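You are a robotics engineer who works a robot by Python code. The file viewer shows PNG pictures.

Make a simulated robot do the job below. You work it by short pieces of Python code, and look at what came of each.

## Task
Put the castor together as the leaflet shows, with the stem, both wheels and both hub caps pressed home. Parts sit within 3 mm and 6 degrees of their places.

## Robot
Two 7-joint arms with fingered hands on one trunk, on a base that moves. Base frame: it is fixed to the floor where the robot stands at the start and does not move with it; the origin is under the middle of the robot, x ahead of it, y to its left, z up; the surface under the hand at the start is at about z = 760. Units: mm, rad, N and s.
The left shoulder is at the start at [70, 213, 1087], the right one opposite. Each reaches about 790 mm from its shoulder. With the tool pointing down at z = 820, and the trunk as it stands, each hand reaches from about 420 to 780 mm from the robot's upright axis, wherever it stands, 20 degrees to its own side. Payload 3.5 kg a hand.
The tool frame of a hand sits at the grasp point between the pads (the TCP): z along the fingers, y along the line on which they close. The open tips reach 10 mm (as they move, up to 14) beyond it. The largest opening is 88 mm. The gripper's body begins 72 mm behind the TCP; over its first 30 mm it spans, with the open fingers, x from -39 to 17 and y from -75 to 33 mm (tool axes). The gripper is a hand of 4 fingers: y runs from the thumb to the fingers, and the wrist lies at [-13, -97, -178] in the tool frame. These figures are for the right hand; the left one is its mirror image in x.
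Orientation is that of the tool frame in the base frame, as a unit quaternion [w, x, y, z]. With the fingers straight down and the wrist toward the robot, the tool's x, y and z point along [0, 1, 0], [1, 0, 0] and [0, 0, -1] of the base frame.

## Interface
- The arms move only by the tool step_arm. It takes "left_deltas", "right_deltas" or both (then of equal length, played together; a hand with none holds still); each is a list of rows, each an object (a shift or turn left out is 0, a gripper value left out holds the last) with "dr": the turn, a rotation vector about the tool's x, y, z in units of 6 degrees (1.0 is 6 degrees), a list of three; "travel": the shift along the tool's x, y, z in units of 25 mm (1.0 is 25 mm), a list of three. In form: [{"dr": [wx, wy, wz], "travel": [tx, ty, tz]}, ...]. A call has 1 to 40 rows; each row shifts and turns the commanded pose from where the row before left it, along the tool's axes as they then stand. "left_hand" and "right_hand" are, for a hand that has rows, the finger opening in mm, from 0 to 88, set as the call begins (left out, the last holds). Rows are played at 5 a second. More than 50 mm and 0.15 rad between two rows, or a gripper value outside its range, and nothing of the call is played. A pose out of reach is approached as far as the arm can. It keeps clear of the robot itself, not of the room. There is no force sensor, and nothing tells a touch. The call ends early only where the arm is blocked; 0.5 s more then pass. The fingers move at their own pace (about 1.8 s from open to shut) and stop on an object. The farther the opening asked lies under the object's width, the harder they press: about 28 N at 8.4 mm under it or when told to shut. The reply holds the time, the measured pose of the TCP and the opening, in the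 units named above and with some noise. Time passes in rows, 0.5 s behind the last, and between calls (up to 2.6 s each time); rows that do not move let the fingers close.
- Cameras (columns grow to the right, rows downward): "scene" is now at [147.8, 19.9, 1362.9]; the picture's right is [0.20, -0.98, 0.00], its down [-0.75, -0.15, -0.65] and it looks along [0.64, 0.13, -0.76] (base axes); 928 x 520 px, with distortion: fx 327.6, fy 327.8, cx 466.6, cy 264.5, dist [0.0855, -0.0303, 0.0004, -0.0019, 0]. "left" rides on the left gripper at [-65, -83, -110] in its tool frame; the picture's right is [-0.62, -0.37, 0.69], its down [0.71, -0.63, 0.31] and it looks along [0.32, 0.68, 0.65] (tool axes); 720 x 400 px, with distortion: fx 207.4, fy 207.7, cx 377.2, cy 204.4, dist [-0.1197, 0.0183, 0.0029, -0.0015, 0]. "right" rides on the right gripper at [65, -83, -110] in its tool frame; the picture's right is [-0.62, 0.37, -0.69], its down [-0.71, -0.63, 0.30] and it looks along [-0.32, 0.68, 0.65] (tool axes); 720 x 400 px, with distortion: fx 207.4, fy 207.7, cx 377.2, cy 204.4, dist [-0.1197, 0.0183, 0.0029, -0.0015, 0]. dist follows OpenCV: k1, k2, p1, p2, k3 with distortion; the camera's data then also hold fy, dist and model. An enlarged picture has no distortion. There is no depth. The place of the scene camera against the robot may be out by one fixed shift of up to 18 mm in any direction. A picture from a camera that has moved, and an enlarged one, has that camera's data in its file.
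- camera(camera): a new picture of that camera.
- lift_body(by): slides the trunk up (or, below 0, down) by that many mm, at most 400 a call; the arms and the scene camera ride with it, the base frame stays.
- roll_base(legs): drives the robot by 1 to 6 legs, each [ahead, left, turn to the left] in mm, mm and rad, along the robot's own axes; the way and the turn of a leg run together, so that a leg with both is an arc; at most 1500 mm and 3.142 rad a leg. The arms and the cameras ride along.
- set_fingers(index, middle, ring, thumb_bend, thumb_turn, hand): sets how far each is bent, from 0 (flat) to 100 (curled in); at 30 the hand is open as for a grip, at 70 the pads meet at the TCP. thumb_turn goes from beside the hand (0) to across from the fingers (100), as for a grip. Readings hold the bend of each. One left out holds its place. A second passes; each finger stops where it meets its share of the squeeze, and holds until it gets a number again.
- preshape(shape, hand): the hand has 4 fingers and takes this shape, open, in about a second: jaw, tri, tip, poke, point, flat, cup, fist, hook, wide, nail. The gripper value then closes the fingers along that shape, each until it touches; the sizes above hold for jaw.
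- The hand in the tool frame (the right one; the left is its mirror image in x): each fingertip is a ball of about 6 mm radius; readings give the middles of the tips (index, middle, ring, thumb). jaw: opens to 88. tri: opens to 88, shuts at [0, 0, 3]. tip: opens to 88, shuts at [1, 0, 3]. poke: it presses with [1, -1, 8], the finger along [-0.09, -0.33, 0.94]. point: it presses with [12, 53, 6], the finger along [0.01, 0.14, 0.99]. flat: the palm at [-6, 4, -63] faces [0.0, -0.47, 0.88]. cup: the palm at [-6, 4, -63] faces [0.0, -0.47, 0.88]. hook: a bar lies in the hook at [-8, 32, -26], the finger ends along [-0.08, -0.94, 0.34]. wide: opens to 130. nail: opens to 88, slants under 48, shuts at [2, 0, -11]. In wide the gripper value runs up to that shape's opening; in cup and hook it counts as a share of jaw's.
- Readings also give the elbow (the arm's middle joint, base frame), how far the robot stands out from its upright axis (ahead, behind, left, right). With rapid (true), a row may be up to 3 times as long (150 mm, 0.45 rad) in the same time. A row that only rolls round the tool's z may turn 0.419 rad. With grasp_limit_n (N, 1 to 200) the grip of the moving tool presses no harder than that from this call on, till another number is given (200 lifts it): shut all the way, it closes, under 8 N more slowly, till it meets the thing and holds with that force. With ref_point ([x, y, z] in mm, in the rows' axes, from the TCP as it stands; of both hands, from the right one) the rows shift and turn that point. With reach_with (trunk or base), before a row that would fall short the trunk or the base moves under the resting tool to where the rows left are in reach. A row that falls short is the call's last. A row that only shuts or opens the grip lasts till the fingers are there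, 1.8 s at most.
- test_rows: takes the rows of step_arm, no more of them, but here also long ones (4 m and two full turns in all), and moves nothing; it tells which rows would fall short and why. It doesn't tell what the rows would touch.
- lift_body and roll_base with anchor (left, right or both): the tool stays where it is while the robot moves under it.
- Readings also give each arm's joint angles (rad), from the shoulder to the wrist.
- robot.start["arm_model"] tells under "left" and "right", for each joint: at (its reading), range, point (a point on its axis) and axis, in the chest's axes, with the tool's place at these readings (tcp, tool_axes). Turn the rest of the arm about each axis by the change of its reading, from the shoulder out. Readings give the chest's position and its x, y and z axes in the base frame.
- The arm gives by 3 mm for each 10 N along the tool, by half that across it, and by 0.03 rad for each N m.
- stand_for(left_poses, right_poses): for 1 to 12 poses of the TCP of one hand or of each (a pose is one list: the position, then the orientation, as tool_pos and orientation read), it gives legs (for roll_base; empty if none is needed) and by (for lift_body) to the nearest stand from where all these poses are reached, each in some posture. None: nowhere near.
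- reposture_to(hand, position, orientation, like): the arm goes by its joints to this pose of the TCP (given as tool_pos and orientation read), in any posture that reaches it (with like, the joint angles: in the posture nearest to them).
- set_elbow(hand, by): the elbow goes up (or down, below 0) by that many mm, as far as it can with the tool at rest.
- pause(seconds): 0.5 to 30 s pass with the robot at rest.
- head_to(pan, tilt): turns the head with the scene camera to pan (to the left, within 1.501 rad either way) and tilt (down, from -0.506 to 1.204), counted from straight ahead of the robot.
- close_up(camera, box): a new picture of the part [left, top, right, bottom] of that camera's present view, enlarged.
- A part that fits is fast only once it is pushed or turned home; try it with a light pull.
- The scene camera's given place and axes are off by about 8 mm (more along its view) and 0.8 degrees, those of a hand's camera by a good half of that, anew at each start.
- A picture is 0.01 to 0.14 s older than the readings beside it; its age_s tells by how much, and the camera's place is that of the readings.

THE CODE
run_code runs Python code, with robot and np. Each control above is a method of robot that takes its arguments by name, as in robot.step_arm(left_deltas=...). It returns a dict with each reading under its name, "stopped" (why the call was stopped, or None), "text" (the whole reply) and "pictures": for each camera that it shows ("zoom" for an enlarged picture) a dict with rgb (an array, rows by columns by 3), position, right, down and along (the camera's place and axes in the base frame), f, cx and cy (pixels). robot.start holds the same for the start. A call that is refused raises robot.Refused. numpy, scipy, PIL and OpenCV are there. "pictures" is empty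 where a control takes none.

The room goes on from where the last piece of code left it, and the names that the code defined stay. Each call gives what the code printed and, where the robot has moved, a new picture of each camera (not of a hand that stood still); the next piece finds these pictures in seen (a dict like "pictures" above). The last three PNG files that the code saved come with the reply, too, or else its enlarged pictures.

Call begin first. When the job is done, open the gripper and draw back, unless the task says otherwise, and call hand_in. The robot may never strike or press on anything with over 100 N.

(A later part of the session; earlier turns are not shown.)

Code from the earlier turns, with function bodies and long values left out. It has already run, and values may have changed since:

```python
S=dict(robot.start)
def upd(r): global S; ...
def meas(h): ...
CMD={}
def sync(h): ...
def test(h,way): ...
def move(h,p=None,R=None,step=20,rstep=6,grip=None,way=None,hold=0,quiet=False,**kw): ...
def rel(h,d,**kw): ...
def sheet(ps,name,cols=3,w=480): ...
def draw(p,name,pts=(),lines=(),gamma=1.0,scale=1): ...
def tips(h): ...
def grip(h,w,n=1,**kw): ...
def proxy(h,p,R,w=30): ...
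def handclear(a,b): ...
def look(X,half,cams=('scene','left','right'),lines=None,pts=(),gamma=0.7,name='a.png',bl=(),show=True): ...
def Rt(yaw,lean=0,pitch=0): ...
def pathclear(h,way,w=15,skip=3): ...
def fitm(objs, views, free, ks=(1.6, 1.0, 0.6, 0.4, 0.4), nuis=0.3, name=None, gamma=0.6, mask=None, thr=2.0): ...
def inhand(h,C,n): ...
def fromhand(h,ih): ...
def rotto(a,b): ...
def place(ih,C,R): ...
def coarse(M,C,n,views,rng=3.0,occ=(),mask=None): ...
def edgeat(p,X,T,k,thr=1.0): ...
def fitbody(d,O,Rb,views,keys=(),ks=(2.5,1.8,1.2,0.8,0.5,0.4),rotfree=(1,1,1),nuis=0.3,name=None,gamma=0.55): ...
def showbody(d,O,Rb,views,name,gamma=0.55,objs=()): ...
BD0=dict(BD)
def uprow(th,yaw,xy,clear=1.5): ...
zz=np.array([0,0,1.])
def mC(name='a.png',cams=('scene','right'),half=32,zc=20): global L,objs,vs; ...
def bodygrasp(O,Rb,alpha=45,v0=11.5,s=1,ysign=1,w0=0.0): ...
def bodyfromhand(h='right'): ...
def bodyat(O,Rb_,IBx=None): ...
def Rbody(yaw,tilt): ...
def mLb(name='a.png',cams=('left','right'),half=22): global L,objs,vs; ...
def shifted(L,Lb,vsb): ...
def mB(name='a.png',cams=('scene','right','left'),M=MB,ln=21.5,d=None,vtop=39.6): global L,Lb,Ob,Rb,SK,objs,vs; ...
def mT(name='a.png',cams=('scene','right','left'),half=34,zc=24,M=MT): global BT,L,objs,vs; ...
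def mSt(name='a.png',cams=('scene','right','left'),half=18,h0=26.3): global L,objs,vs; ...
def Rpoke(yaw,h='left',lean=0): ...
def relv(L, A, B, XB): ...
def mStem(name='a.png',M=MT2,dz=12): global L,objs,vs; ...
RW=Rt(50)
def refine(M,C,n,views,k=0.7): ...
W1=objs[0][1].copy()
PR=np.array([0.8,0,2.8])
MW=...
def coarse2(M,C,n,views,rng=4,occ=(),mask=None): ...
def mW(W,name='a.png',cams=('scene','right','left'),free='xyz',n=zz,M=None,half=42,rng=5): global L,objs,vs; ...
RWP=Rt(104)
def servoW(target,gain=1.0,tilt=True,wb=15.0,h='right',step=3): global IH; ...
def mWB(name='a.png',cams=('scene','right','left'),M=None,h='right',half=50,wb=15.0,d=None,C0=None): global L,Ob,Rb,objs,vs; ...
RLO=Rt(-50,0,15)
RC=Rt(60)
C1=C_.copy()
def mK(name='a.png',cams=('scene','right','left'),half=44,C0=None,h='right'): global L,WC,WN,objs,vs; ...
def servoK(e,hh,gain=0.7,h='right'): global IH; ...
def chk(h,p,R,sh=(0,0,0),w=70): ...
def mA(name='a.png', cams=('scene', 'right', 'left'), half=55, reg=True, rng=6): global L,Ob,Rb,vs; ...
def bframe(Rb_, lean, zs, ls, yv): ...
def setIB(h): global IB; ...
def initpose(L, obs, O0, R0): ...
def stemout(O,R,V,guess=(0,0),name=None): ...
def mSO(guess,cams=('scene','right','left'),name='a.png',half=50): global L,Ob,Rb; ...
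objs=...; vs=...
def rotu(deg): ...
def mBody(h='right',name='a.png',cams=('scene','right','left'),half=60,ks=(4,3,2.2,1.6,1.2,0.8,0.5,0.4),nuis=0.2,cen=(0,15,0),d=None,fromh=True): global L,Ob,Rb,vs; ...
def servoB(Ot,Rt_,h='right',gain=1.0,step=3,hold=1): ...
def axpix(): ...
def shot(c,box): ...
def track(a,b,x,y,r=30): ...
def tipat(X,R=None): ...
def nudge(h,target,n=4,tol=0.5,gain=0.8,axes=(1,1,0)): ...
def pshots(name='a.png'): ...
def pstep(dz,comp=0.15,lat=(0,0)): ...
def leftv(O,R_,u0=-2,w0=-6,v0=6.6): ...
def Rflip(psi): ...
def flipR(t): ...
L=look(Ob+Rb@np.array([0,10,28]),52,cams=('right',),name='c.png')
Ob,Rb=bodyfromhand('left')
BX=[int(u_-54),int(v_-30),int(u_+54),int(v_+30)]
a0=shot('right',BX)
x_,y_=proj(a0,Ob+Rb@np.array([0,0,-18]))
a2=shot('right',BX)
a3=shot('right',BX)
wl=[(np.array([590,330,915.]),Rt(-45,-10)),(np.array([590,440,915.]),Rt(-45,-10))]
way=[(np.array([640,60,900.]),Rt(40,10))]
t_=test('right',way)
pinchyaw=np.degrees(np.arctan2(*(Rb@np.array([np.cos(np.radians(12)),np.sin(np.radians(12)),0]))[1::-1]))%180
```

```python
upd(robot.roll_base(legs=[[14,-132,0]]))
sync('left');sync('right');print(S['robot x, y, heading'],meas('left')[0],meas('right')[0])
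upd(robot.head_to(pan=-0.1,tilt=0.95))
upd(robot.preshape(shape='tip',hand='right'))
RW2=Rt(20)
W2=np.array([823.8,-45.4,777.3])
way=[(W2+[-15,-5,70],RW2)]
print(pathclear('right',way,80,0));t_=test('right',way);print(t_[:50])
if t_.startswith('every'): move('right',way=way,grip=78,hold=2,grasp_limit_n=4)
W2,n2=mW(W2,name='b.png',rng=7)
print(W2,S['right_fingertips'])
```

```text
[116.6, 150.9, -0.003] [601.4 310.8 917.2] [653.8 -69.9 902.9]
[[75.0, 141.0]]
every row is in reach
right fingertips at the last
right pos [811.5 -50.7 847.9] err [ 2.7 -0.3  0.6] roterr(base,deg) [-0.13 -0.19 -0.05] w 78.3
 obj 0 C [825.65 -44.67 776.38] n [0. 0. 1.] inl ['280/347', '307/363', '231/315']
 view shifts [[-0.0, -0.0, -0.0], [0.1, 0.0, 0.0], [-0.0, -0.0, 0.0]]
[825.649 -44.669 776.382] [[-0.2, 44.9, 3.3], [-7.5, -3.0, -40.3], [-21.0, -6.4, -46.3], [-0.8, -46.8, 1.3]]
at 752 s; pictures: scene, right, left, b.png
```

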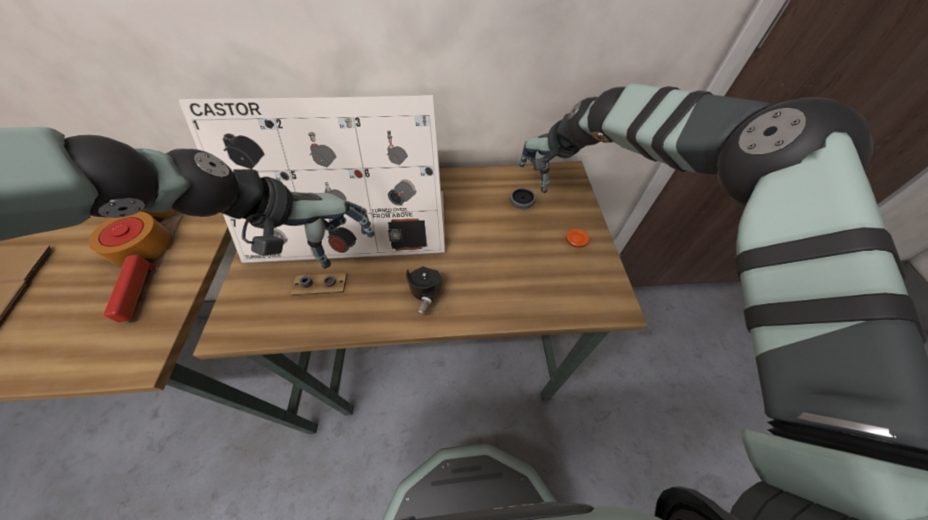

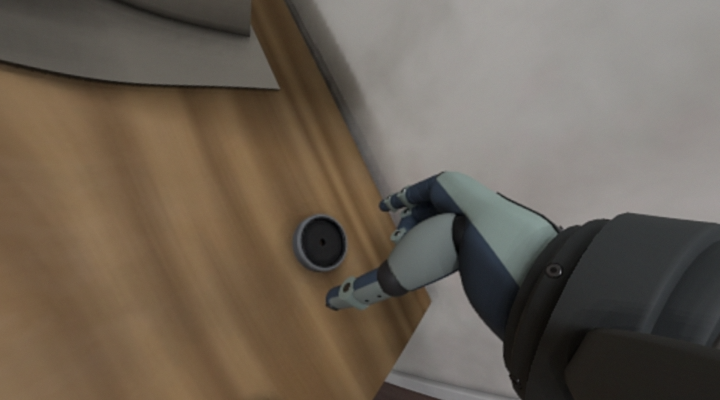

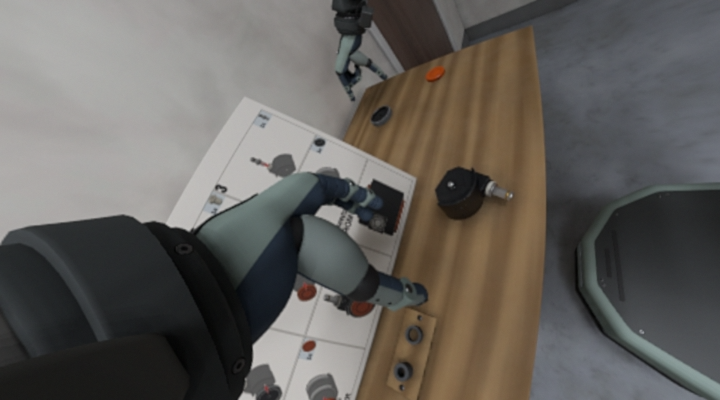

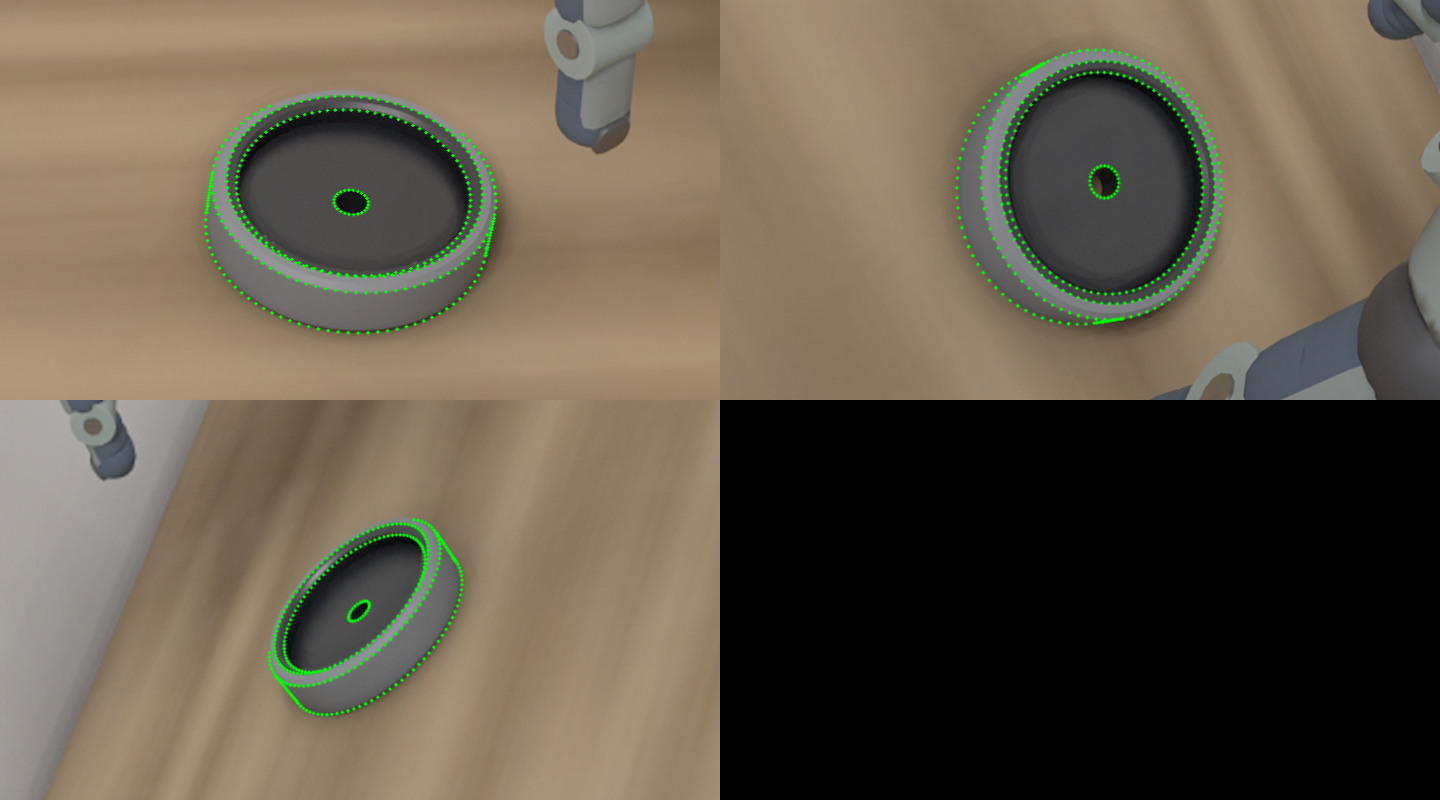

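```python
GW=W2-RW2@np.array([0.2,-0.4,-3.6])
move('right',GW+[0,0,22],RW2,step=10,hold=1)
nudge('right',GW+[0,0,22],n=2,tol=0.8)
rel('right',[0,0,-22-(meas('right')[0][2]-CMD['right'][0][2])],step=4,hold=2)
W2,n2=mW(W2,name='b.png',rng=3)
print(inhand('right',W2,n2),tips('right'))
```

```text
right pos [826.9 -44.4 794.8] err [0.807 0.321 0.018] roterr(base,deg) [-0.13 -0.19 -0.05] w 78.3
right pos [826.6 -44.9 794.9] err [1.877 0.333 0.118] roterr(base,deg) [-0.13 -0.19 -0.05] w 78.3
right pos [825.5 -45.3 768.9] err [ 0.777 -0.067 -3.764] roterr(base,deg) [-0.13 -0.19 -0.05] w 78.3
 obj 0 C [825.03 -43.67 777.22] n [0. 0. 1.] inl ['217/276', '194/260', '214/300']
 view shifts [[0.0, 0.0, -0.0], [-0.0, -0.2, 0.2], [0.0, 0.2, -0.1]]
(array([ 1.665,  0.132, -8.321]), array([-0.003,  0.002, -1.   ])) [[867.784 -30.175 765.704]
 [825.107 -53.281 809.217]
 [826.498 -67.117 815.254]
 [781.786 -62.023 767.495]]
at 756 s; pictures: scene, right, b.png
```

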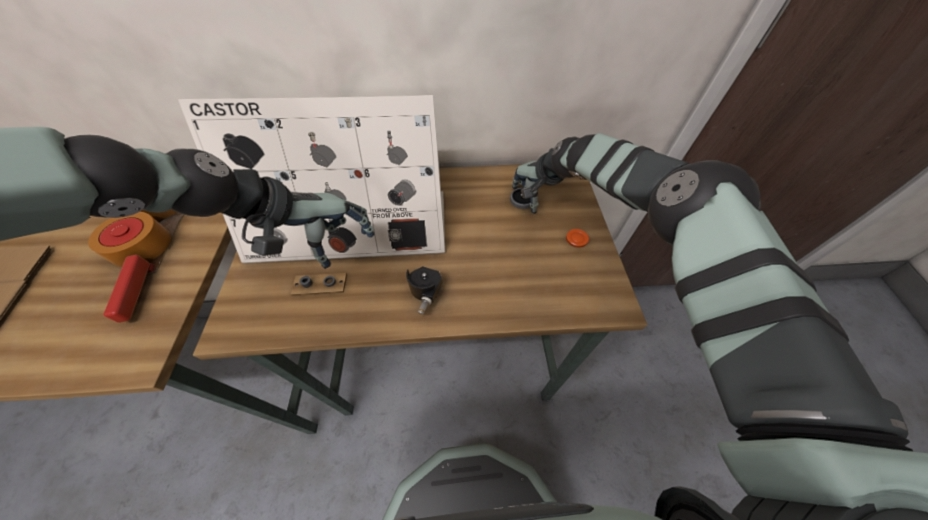

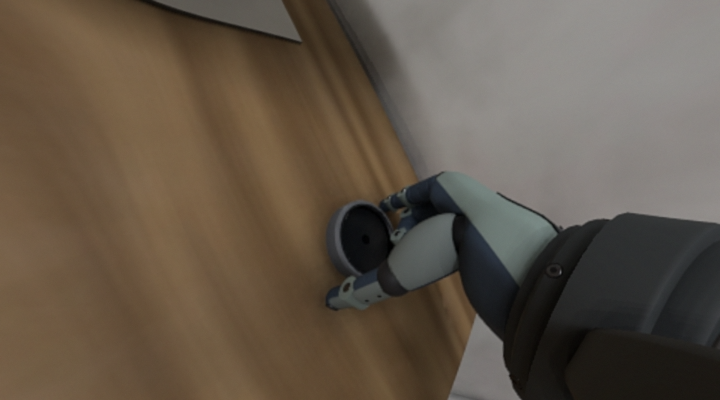

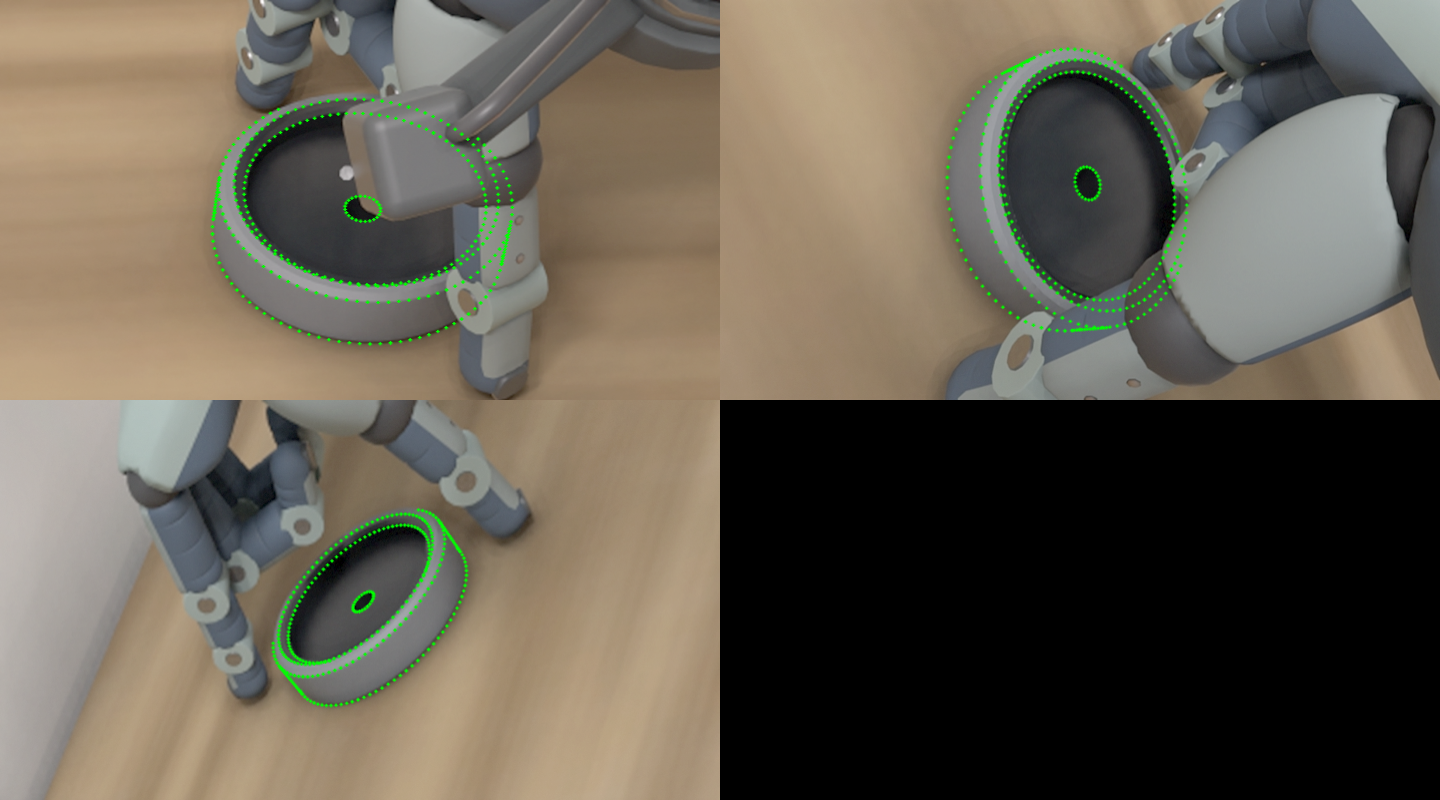

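```python
rel('right',RW2@np.array([1.3,0.3,-3.0]),step=2,hold=2)
W2,n2=mW(W2,name='b.png',rng=3)
print(inhand('right',W2,n2))
```

```text
right pos [825.1 -46.1 773.7] err [ 0.54  -2.191 -1.964] roterr(base,deg) [-0.13 -0.19 -0.21] w 78.3
 obj 0 C [825.59 -44.43 776.9 ] n [0. 0. 1.] inl ['204/264', '205/272', '220/309']
 view shifts [[0.0, 0.1, -0.0], [-0.0, -0.1, 0.0], [0.0, -0.0, 0.0]]
(array([ 1.395,  1.03 , -3.207]), array([-0.003,  0.002, -1.   ]))
at 757 s; pictures: scene, right, b.png
```

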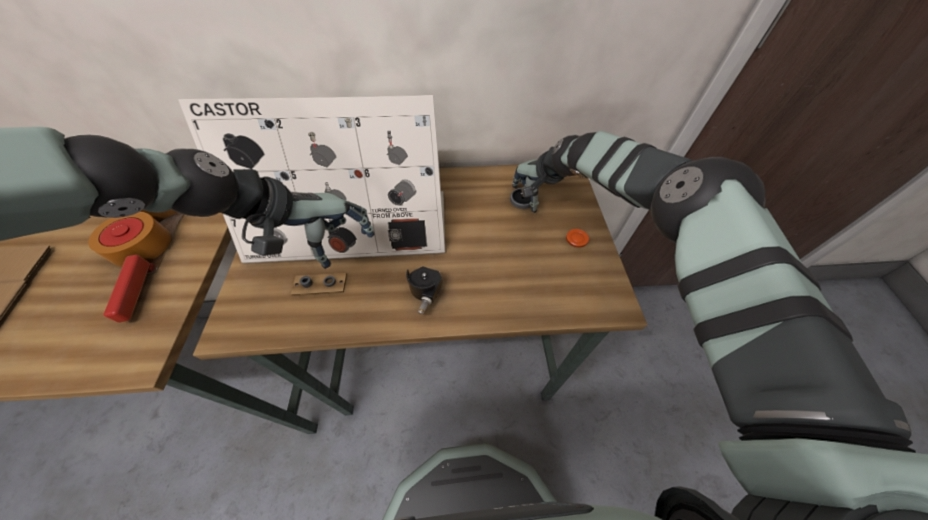

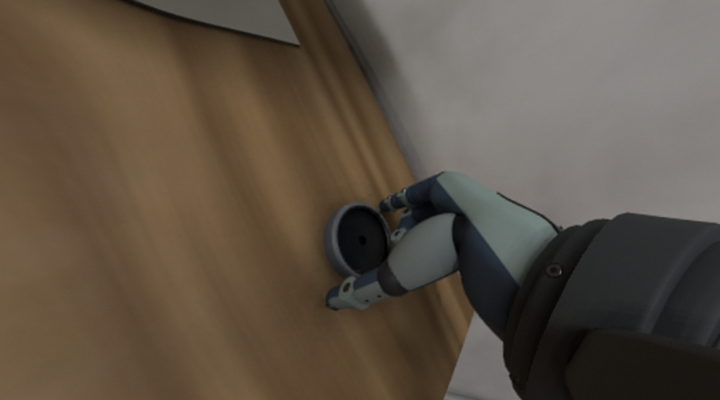

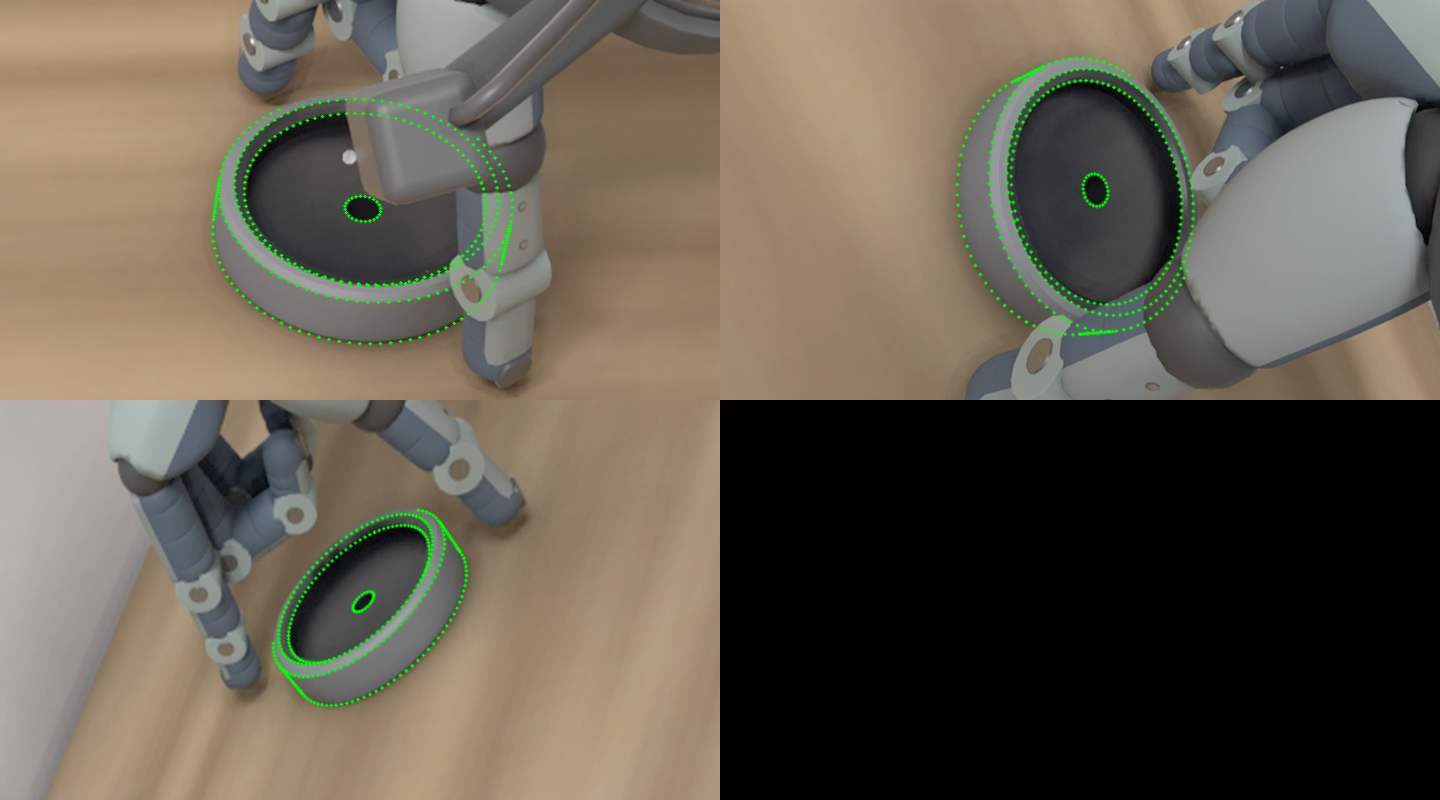

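```python
rel('right',RW2@np.array([1.4,0.8,0.2]),step=2,hold=2)
print(inhand('right',W2,n2))
grip('right',67,2,grasp_limit_n=4)
grip('right',0,1,grasp_limit_n=4);grip('right',0,3,grasp_limit_n=4)
W2,n2=mW(W2,name='a.png',rng=3)
IH=inhand('right',W2,n2);print(IH)
rel('right',[0,0,18],step=4,hold=2)
C_,n_=fromhand('right',IH)
C_,n_=mW(C_,name='b.png',n=n_,free='xyzt',rng=3);IH=inhand('right',C_,n_);print(IH,S['right_gripper_width'])
```

```text
right pos [824.7 -41.8 772.8] err [-0.133  0.52  -2.664] roterr(base,deg) [-0.13 -0.19 -0.05] w 78.3
(array([-2.79 , -0.055, -4.096]), array([-0.003,  0.002, -1.   ]))
right w 66.6 [[-0.3, 38.1, 4.1], [-7.5, -3.0, -40.3], [-21.5, -6.2, -47.0], [-0.7, -37.4, 3.0]] [40.0, 93.0, 96.0, 39.0, 100.0]
right w 55.7 [[0.1, 32.6, 2.3], [-8.3, -3.2, -41.8], [-20.8, -5.2, -50.6], [0.2, -35.4, 2.6]] [46.0, 96.0, 97.0, 43.0, 100.0]
right w 55.6 [[0.1, 32.6, 2.3], [-7.6, -2.7, -45.6], [-21.3, -4.4, -52.2], [0.2, -35.4, 2.6]] [46.0, 98.0, 100.0, 43.0, 100.0]
 obj 0 C [823.29 -43.68 777.66] n [0. 0. 1.] inl ['212/277', '183/275', '182/302']
 view shifts [[-0.0, 0.0, -0.0], [-0.1, -0.2, 0.1], [0.1, 0.1, -0.1]]
(array([-1.152, -1.795, -4.961]), array([-0.003,  0.002, -1.   ]))
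right pos [825.5 -42.2 792.8] err [ 0.667  0.12  -0.664] roterr(base,deg) [-0.13 -0.19 -0.21] w 55.6
 obj 0 C [824.71 -44.8  795.51] n [0.001 0.016 1.   ] inl ['183/259', '210/266', '204/304']
 view shifts [[0.1, 0.1, 0.1], [-0.1, -0.0, -0.2], [-0.0, -0.1, 0.1]]
(array([-2.188, -1.619, -2.707]), array([ 0.011,  0.009, -1.   ])) 55.6
at 763 s; pictures: scene, right, a.png, b.png
```

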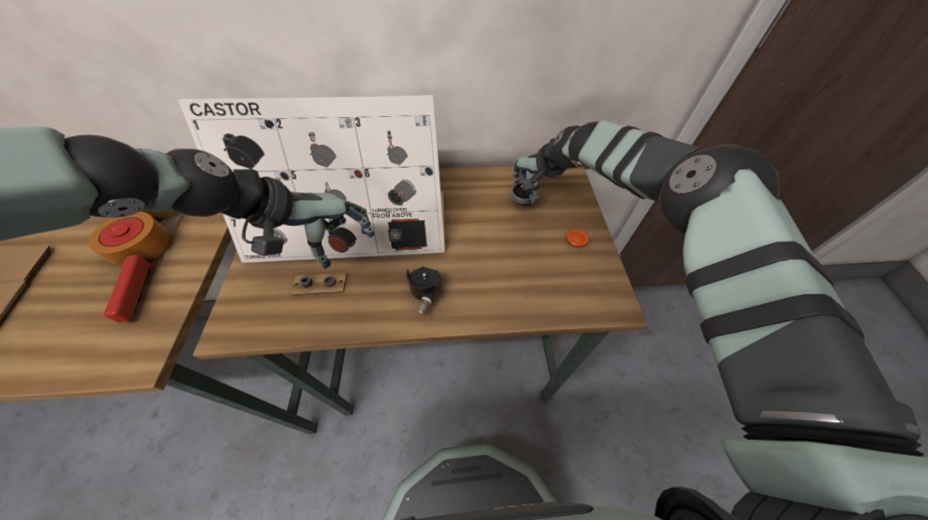

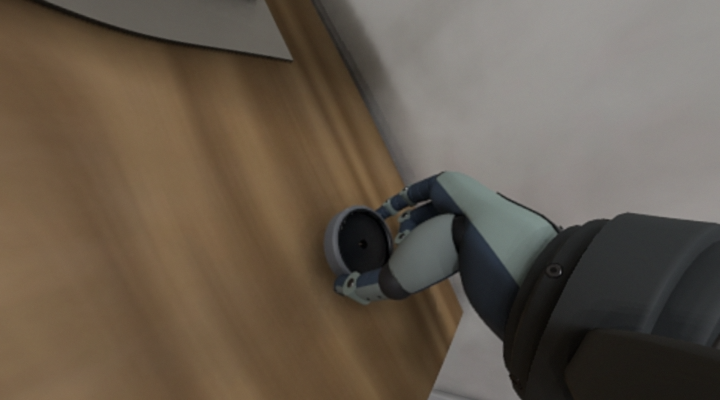

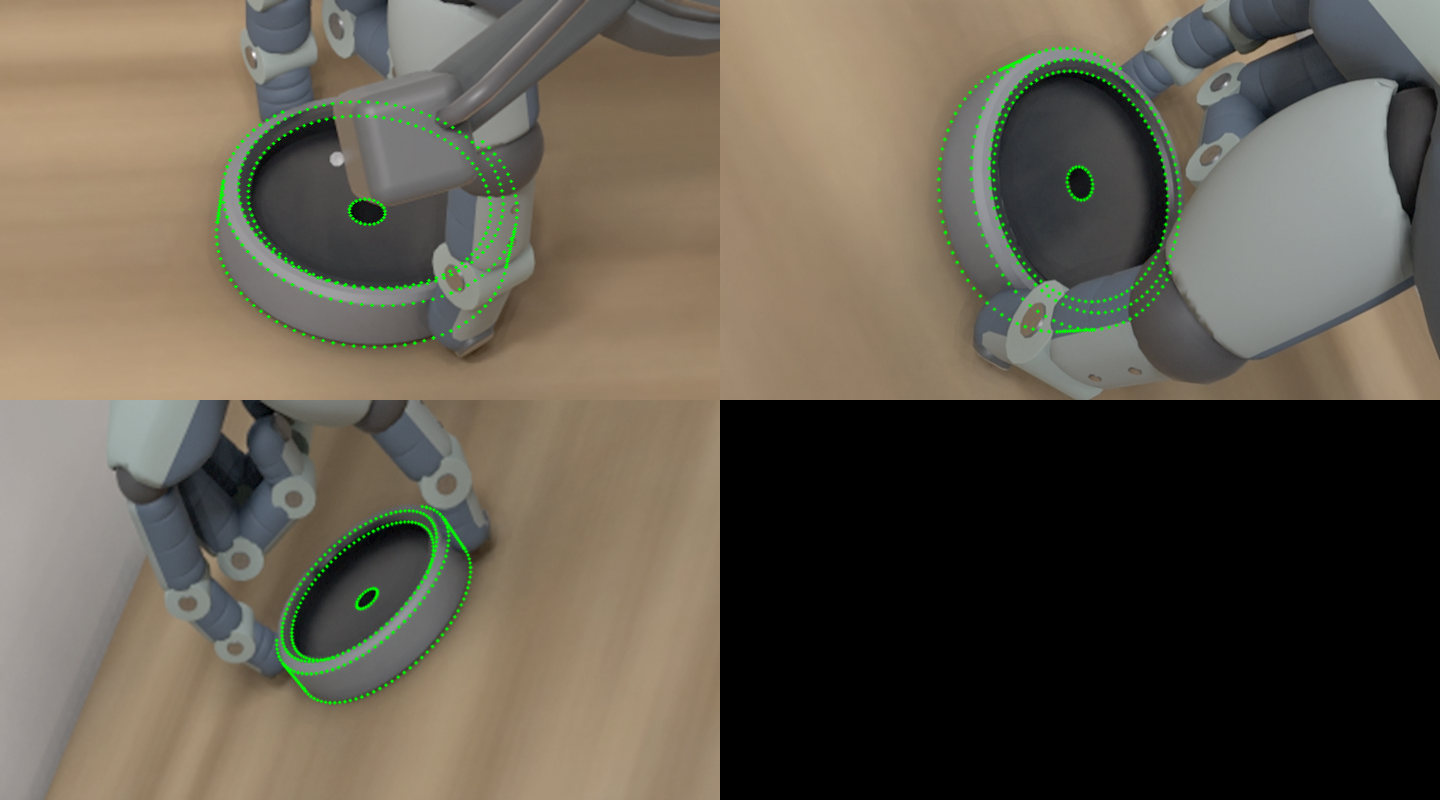

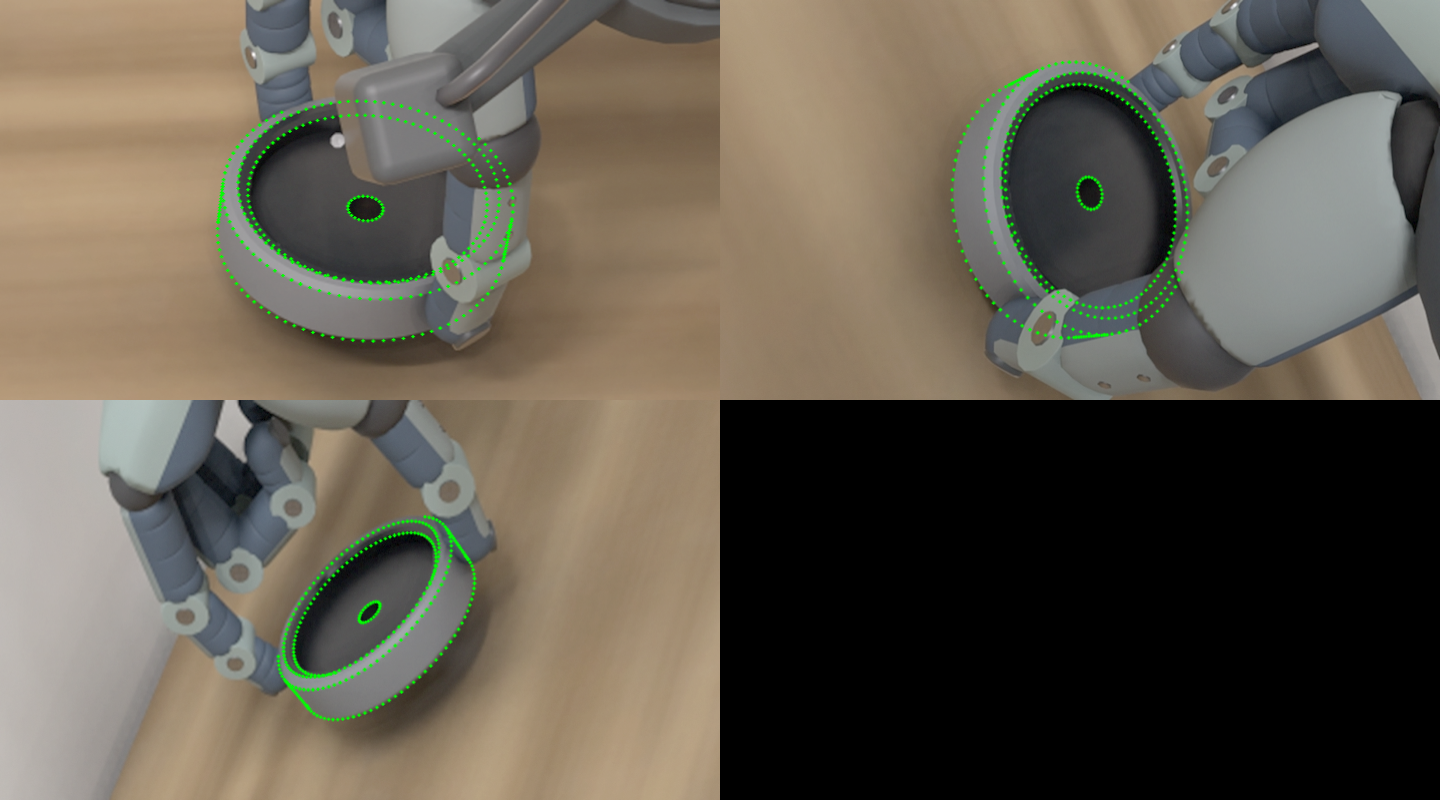

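```python
upd(robot.preshape(shape='poke',hand='left'))
RI=Rt(pinchyaw)
pI=place(IH,Ob+zz*(36+15),RI)
wl=[(np.array([600,345,865.]),RLO)]
print(pathclear('left',wl,10,0),handclear(proxy('right',pI,RI,60),proxy('left',*wl[0],0)));t_=test('left',wl);print(t_[:50])
if t_.startswith('every'): move('left',way=wl,grasp_limit_n=200)
way=[(np.array([700,-10,797.]),Rt(30)),(np.array([615,70,800.]),RI),(pI+[0,-85,0],RI),(pI,RI)]
print(pathclear('right',way,60,0));t_=test('right',way);print(t_[:50])
if t_.startswith('every'):
    move('right',way=way[:2],step=10,rstep=3)
    C_,n_=fromhand('right',IH);C_,n_=mW(C_,name='a.png',n=n_,free='xyzt',rng=4);IH=inhand('right',C_,n_);print(IH,S['right_gripper_width'])
```

```text
[[90.0, 106.0]] 81.91069092973758
every row is in reach
left fingertips at the last 
left pos [600.2 343.9 864.4] err [ 0.2 -1.1 -0.6] roterr(base,deg) [-0.09  0.09  0.32] w 0.0
[[21.0, 120.0], [25.0, 39.0], [28.0, 41.0], [69.0, 67.0]]
every row is in reach
right fingertips at the last
right pos [615.2  71.2 798.2] err [ 0.2  1.2 -1.8] roterr(base,deg) [ 0.    0.   -0.06] w 55.5
 obj 0 C [615.25  69.93 801.14] n [0.002 0.009 1.   ] inl ['205/309', '199/273', '194/291']
 view shifts [[0.1, 0.1, 0.1], [-0.0, -0.2, 0.0], [-0.1, 0.1, -0.1]]
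(array([-0.825, -0.971, -2.938]), array([ 0.004,  0.008, -1.   ])) 55.5
at 772 s; pictures: scene, right, left, a.png
```

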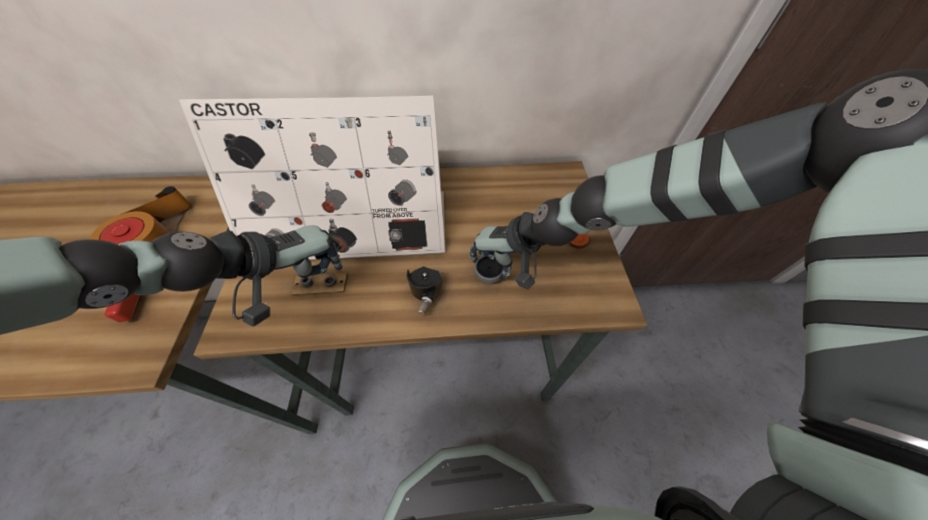

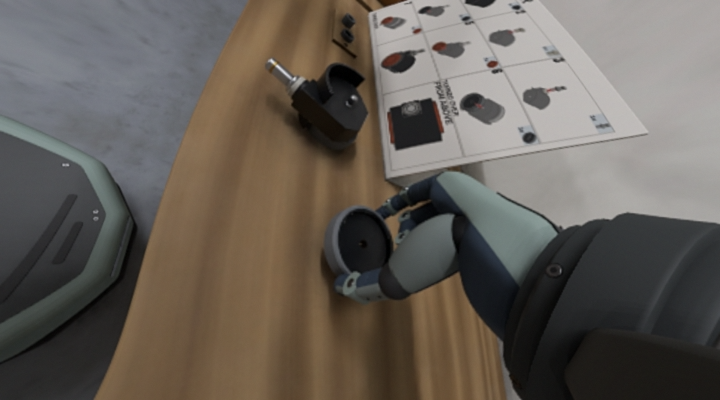

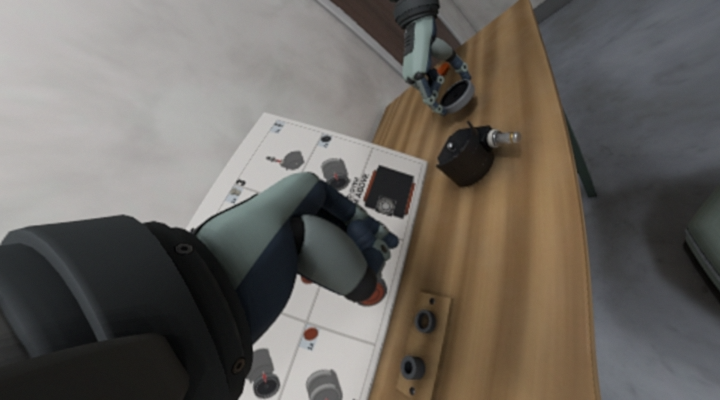

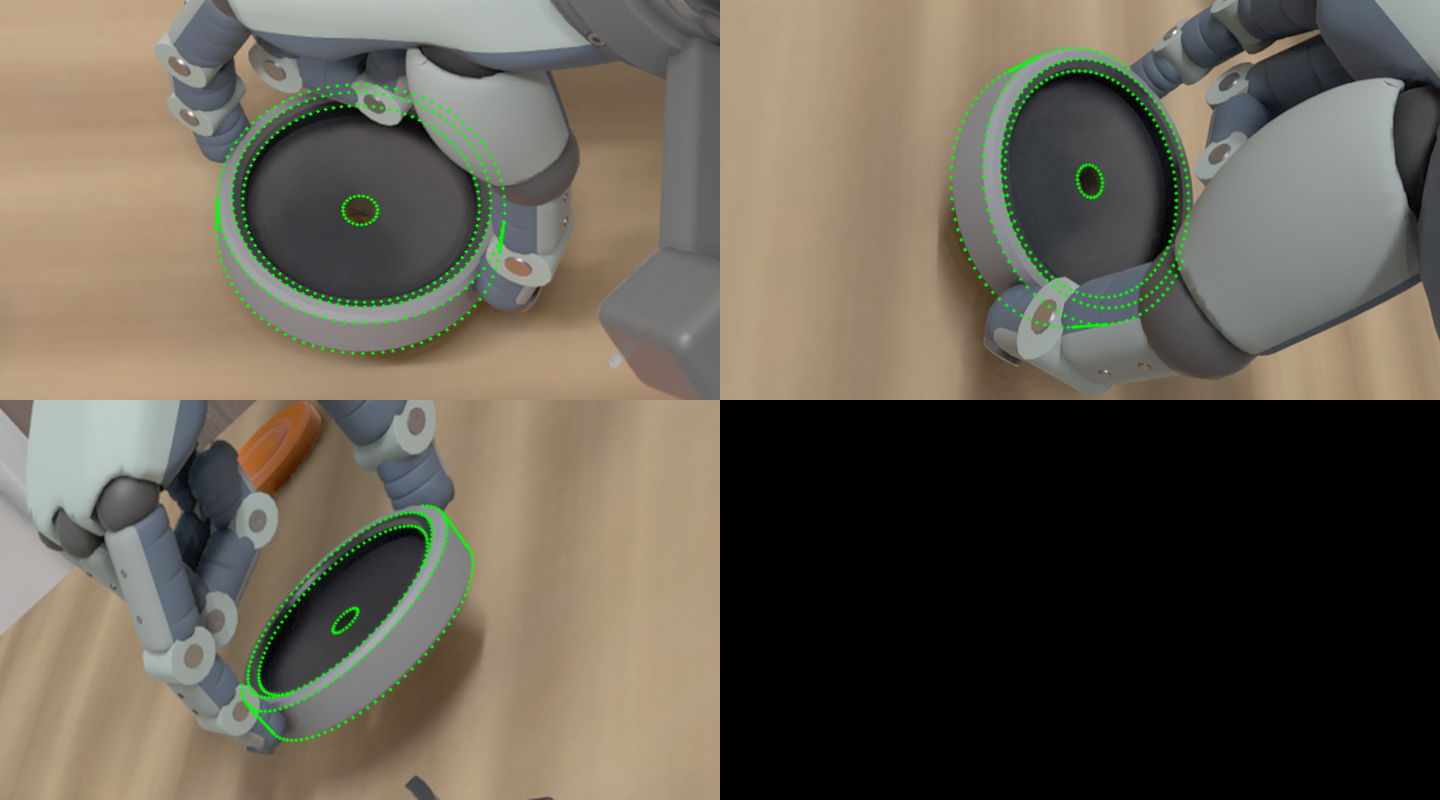

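```python
mBody(None,fromh=False,cen=(5,10,-10),half=55,name='b.png')
def mWB2(name='a.png',cams=('scene','right','left'),half=50,wb=15.0,C0=None):
    global objs,vs,L,Ob,Rb
    C_,n_=C0 or fromhand('right',IH)
    L=look(Ob-Rb[:,2]*14,half,cams=cams,show=False)
    C_,V_=coarse2(MW,C_,n_,list(L.values()),5)
    _,O_,R_,vb=fitbody(BD0,Ob,Rb,V_,ks=(2.5,1.8,1.2,0.8,0.5,0.4),nuis=0.1)
    C_=coarse(MW,C_,n_,vb,3)
    objs,vs=fitm([(MW,C_,n_)],vb,['xyzt'],ks=(2,1.4,1,0.6,0.4,0.4),nuis=30)
    showbody(BD0,O_,R_,vb,name,objs=objs)
    Ob,Rb=O_,R_
    e=Rb.T@(objs[0][1]-wb*objs[0][2]-Ob);print('part underside in body frame',e.round(2),'tilt',(Rb.T@objs[0][2]).round(3));return e
def servoW2(target,gain=1.0,tilt=True,wb=15.0,h='right',step=3):
    global IH
    C_,n_=objs[0][1],objs[0][2];U=C_-wb*n_
    p,R=meas(h);IH=inhand(h,C_,n_)
    T=Ob+Rb@np.array(target,float)
    dR=rotto(n_,-Rb[:,2]) if tilt else np.eye(3)
    d=T-U;db=Rb.T@d;db[:2]*=gain;d=Rb@db
    pc,Rc=CMD[h]
    pn=pc+d+(dR@(p-U)-(p-U))
    print('shift',d.round(2));move(h,pn,dR@Rc,step=step,rstep=2,hold=2)
pI=place(IH,Ob+zz*(35+15),RI)
way=[(pI+[8,-100,0],RI),(pI,RI)]
t_=test('right',way);print(t_[:50])
if t_.startswith('every'):
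    move('right',way=way,step=8,hold=2)
    e=mWB2()
```

```text
body O [604.53 198.32 791.34] u [-0.442 -0.897  0.007] v [-0.897  0.442 -0.006] w [ 0.002 -0.009 -1.   ] inl 407 / 571 shifts [[0.8, 0.8, 0.5], [-1.1, -0.8, -1.3], [0.3, 0.1, 0.8]]
every row is in reach
right fingertips at the last
right pos [606.3 197.6 838.6] err [ 1.821 -1.992  0.2  ] roterr(base,deg) [-0.22  0.07 -0.17] w 55.5
body O [603.74 198.38 791.46] u [-0.431 -0.902  0.005] v [-0.902  0.431  0.   ] w [-0.002 -0.004 -1.   ] inl 380 / 490 shifts [[0.1, 0.0, -0.1], [0.1, 0.2, -0.2], [-0.2, -0.2, 0.3]]
 obj 0 C [606.67 197.25 840.61] n [-0.004  0.021  1.   ] inl ['180/241', '200/276', '199/312']
 view shifts [[0.0, 0.0, 0.0], [-0.0, -0.0, -0.0], [0.0, 0.0, 0.0]]
part underside in body frame [  0.17  -3.32 -34.15] tilt [-0.012  0.013 -1.   ]
at 778 s; pictures: scene, right, b.png, a.png
```

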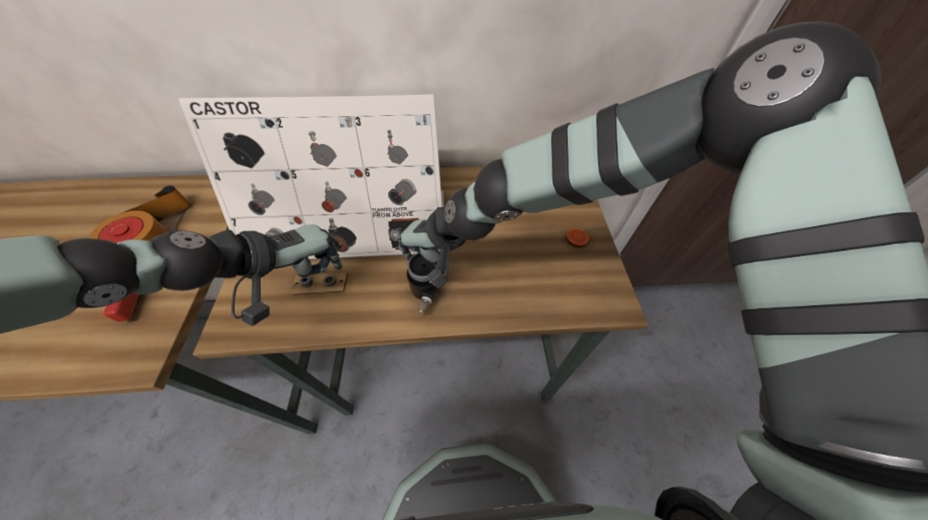

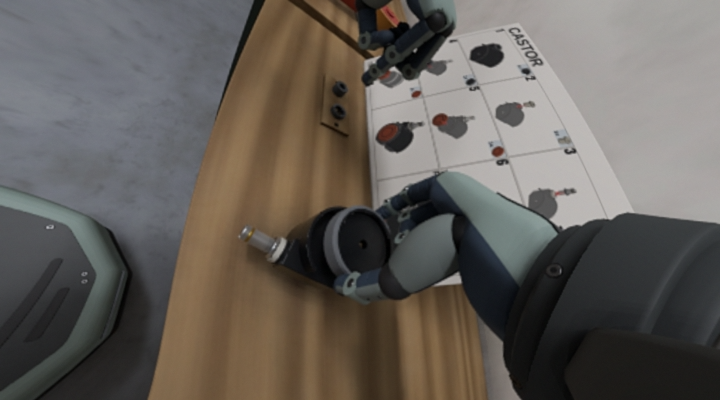

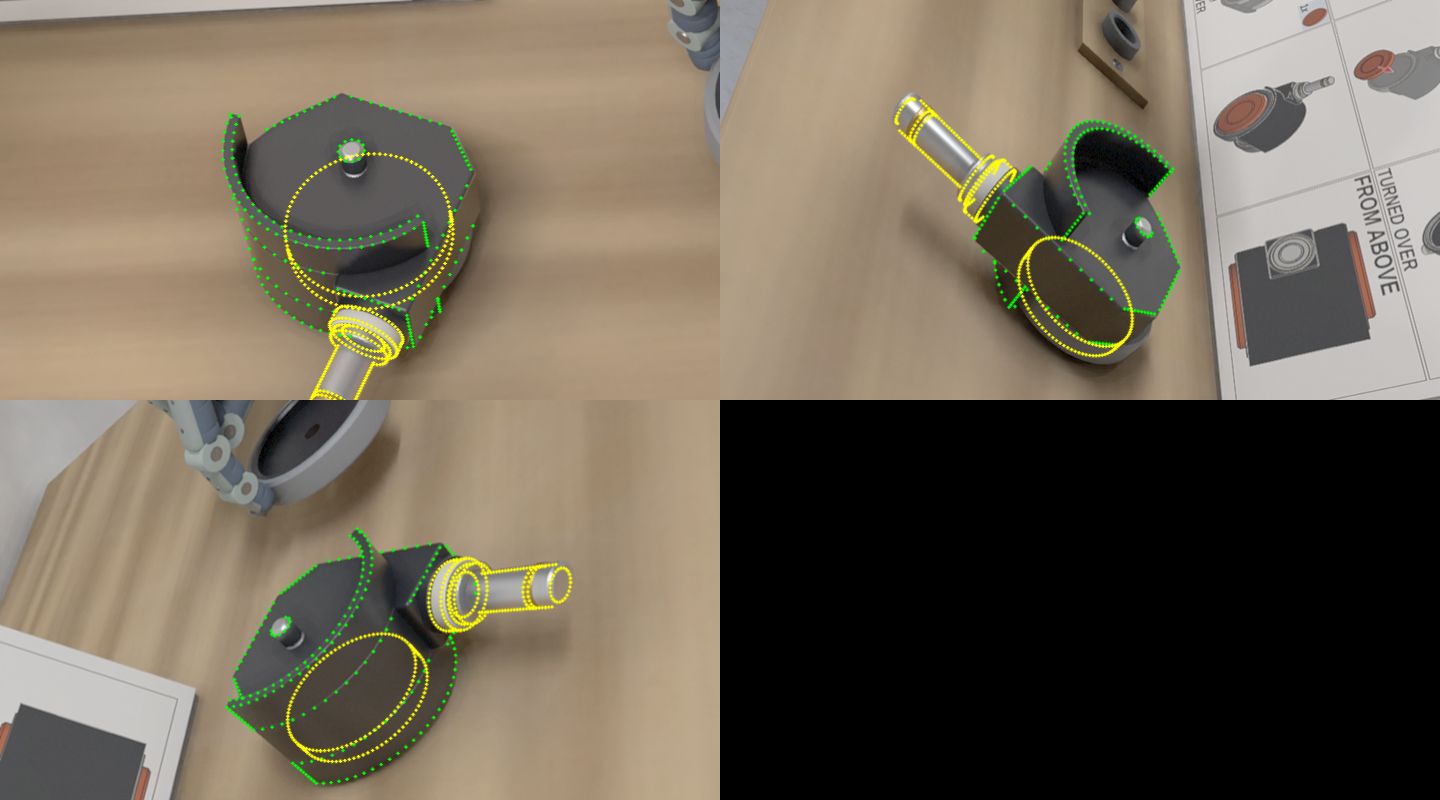

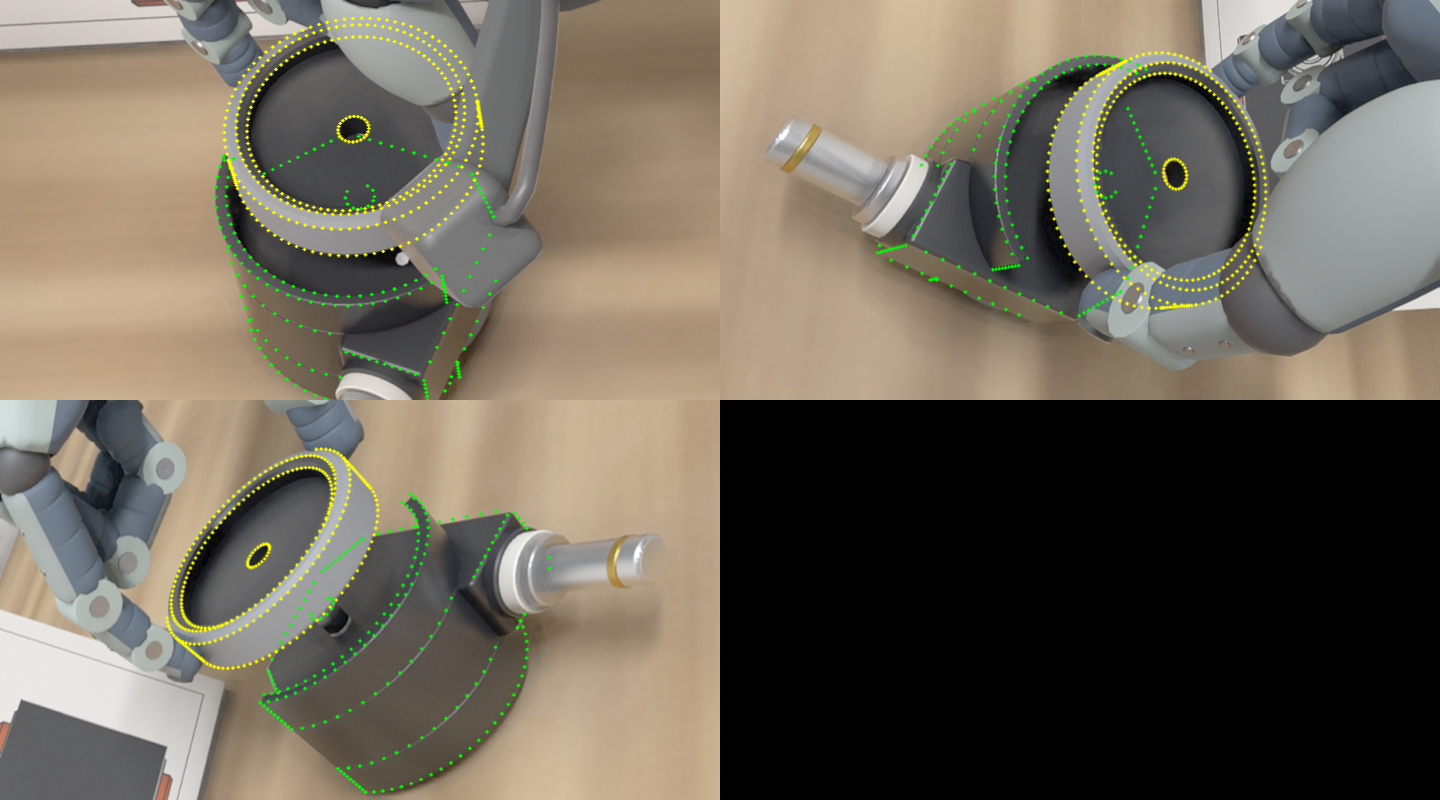

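```python
servoW2([0,-0.5,-27.5],0.85,True)
e=mWB2()
```

```text
shift [-2.11  1.14 -6.65]
right pos [605.4 201.6 831.1] err [ 2.951  1.09  -0.657] roterr(base,deg) [-0.16  0.2  -0.16] w 55.5
body O [603.78 198.3  791.46] u [-0.43  -0.903  0.004] v [-0.903  0.43  -0.002] w [-0.    -0.005 -1.   ] inl 358 / 486 shifts [[0.0, 0.0, 0.1], [0.3, 0.4, -0.2], [-0.3, -0.4, 0.1]]
 obj 0 C [604.4  199.45 833.29] n [0.005 0.006 1.   ] inl ['189/249', '194/270', '208/313']
 view shifts [[-0.0, 0.0, -0.0], [-0.0, -0.0, -0.0], [0.0, -0.0, 0.0]]
part underside in body frame [ -1.09  -0.08 -26.83] tilt [-0.003 -0.004 -1.   ]
at 779 s; pictures: scene, right, a.png
```

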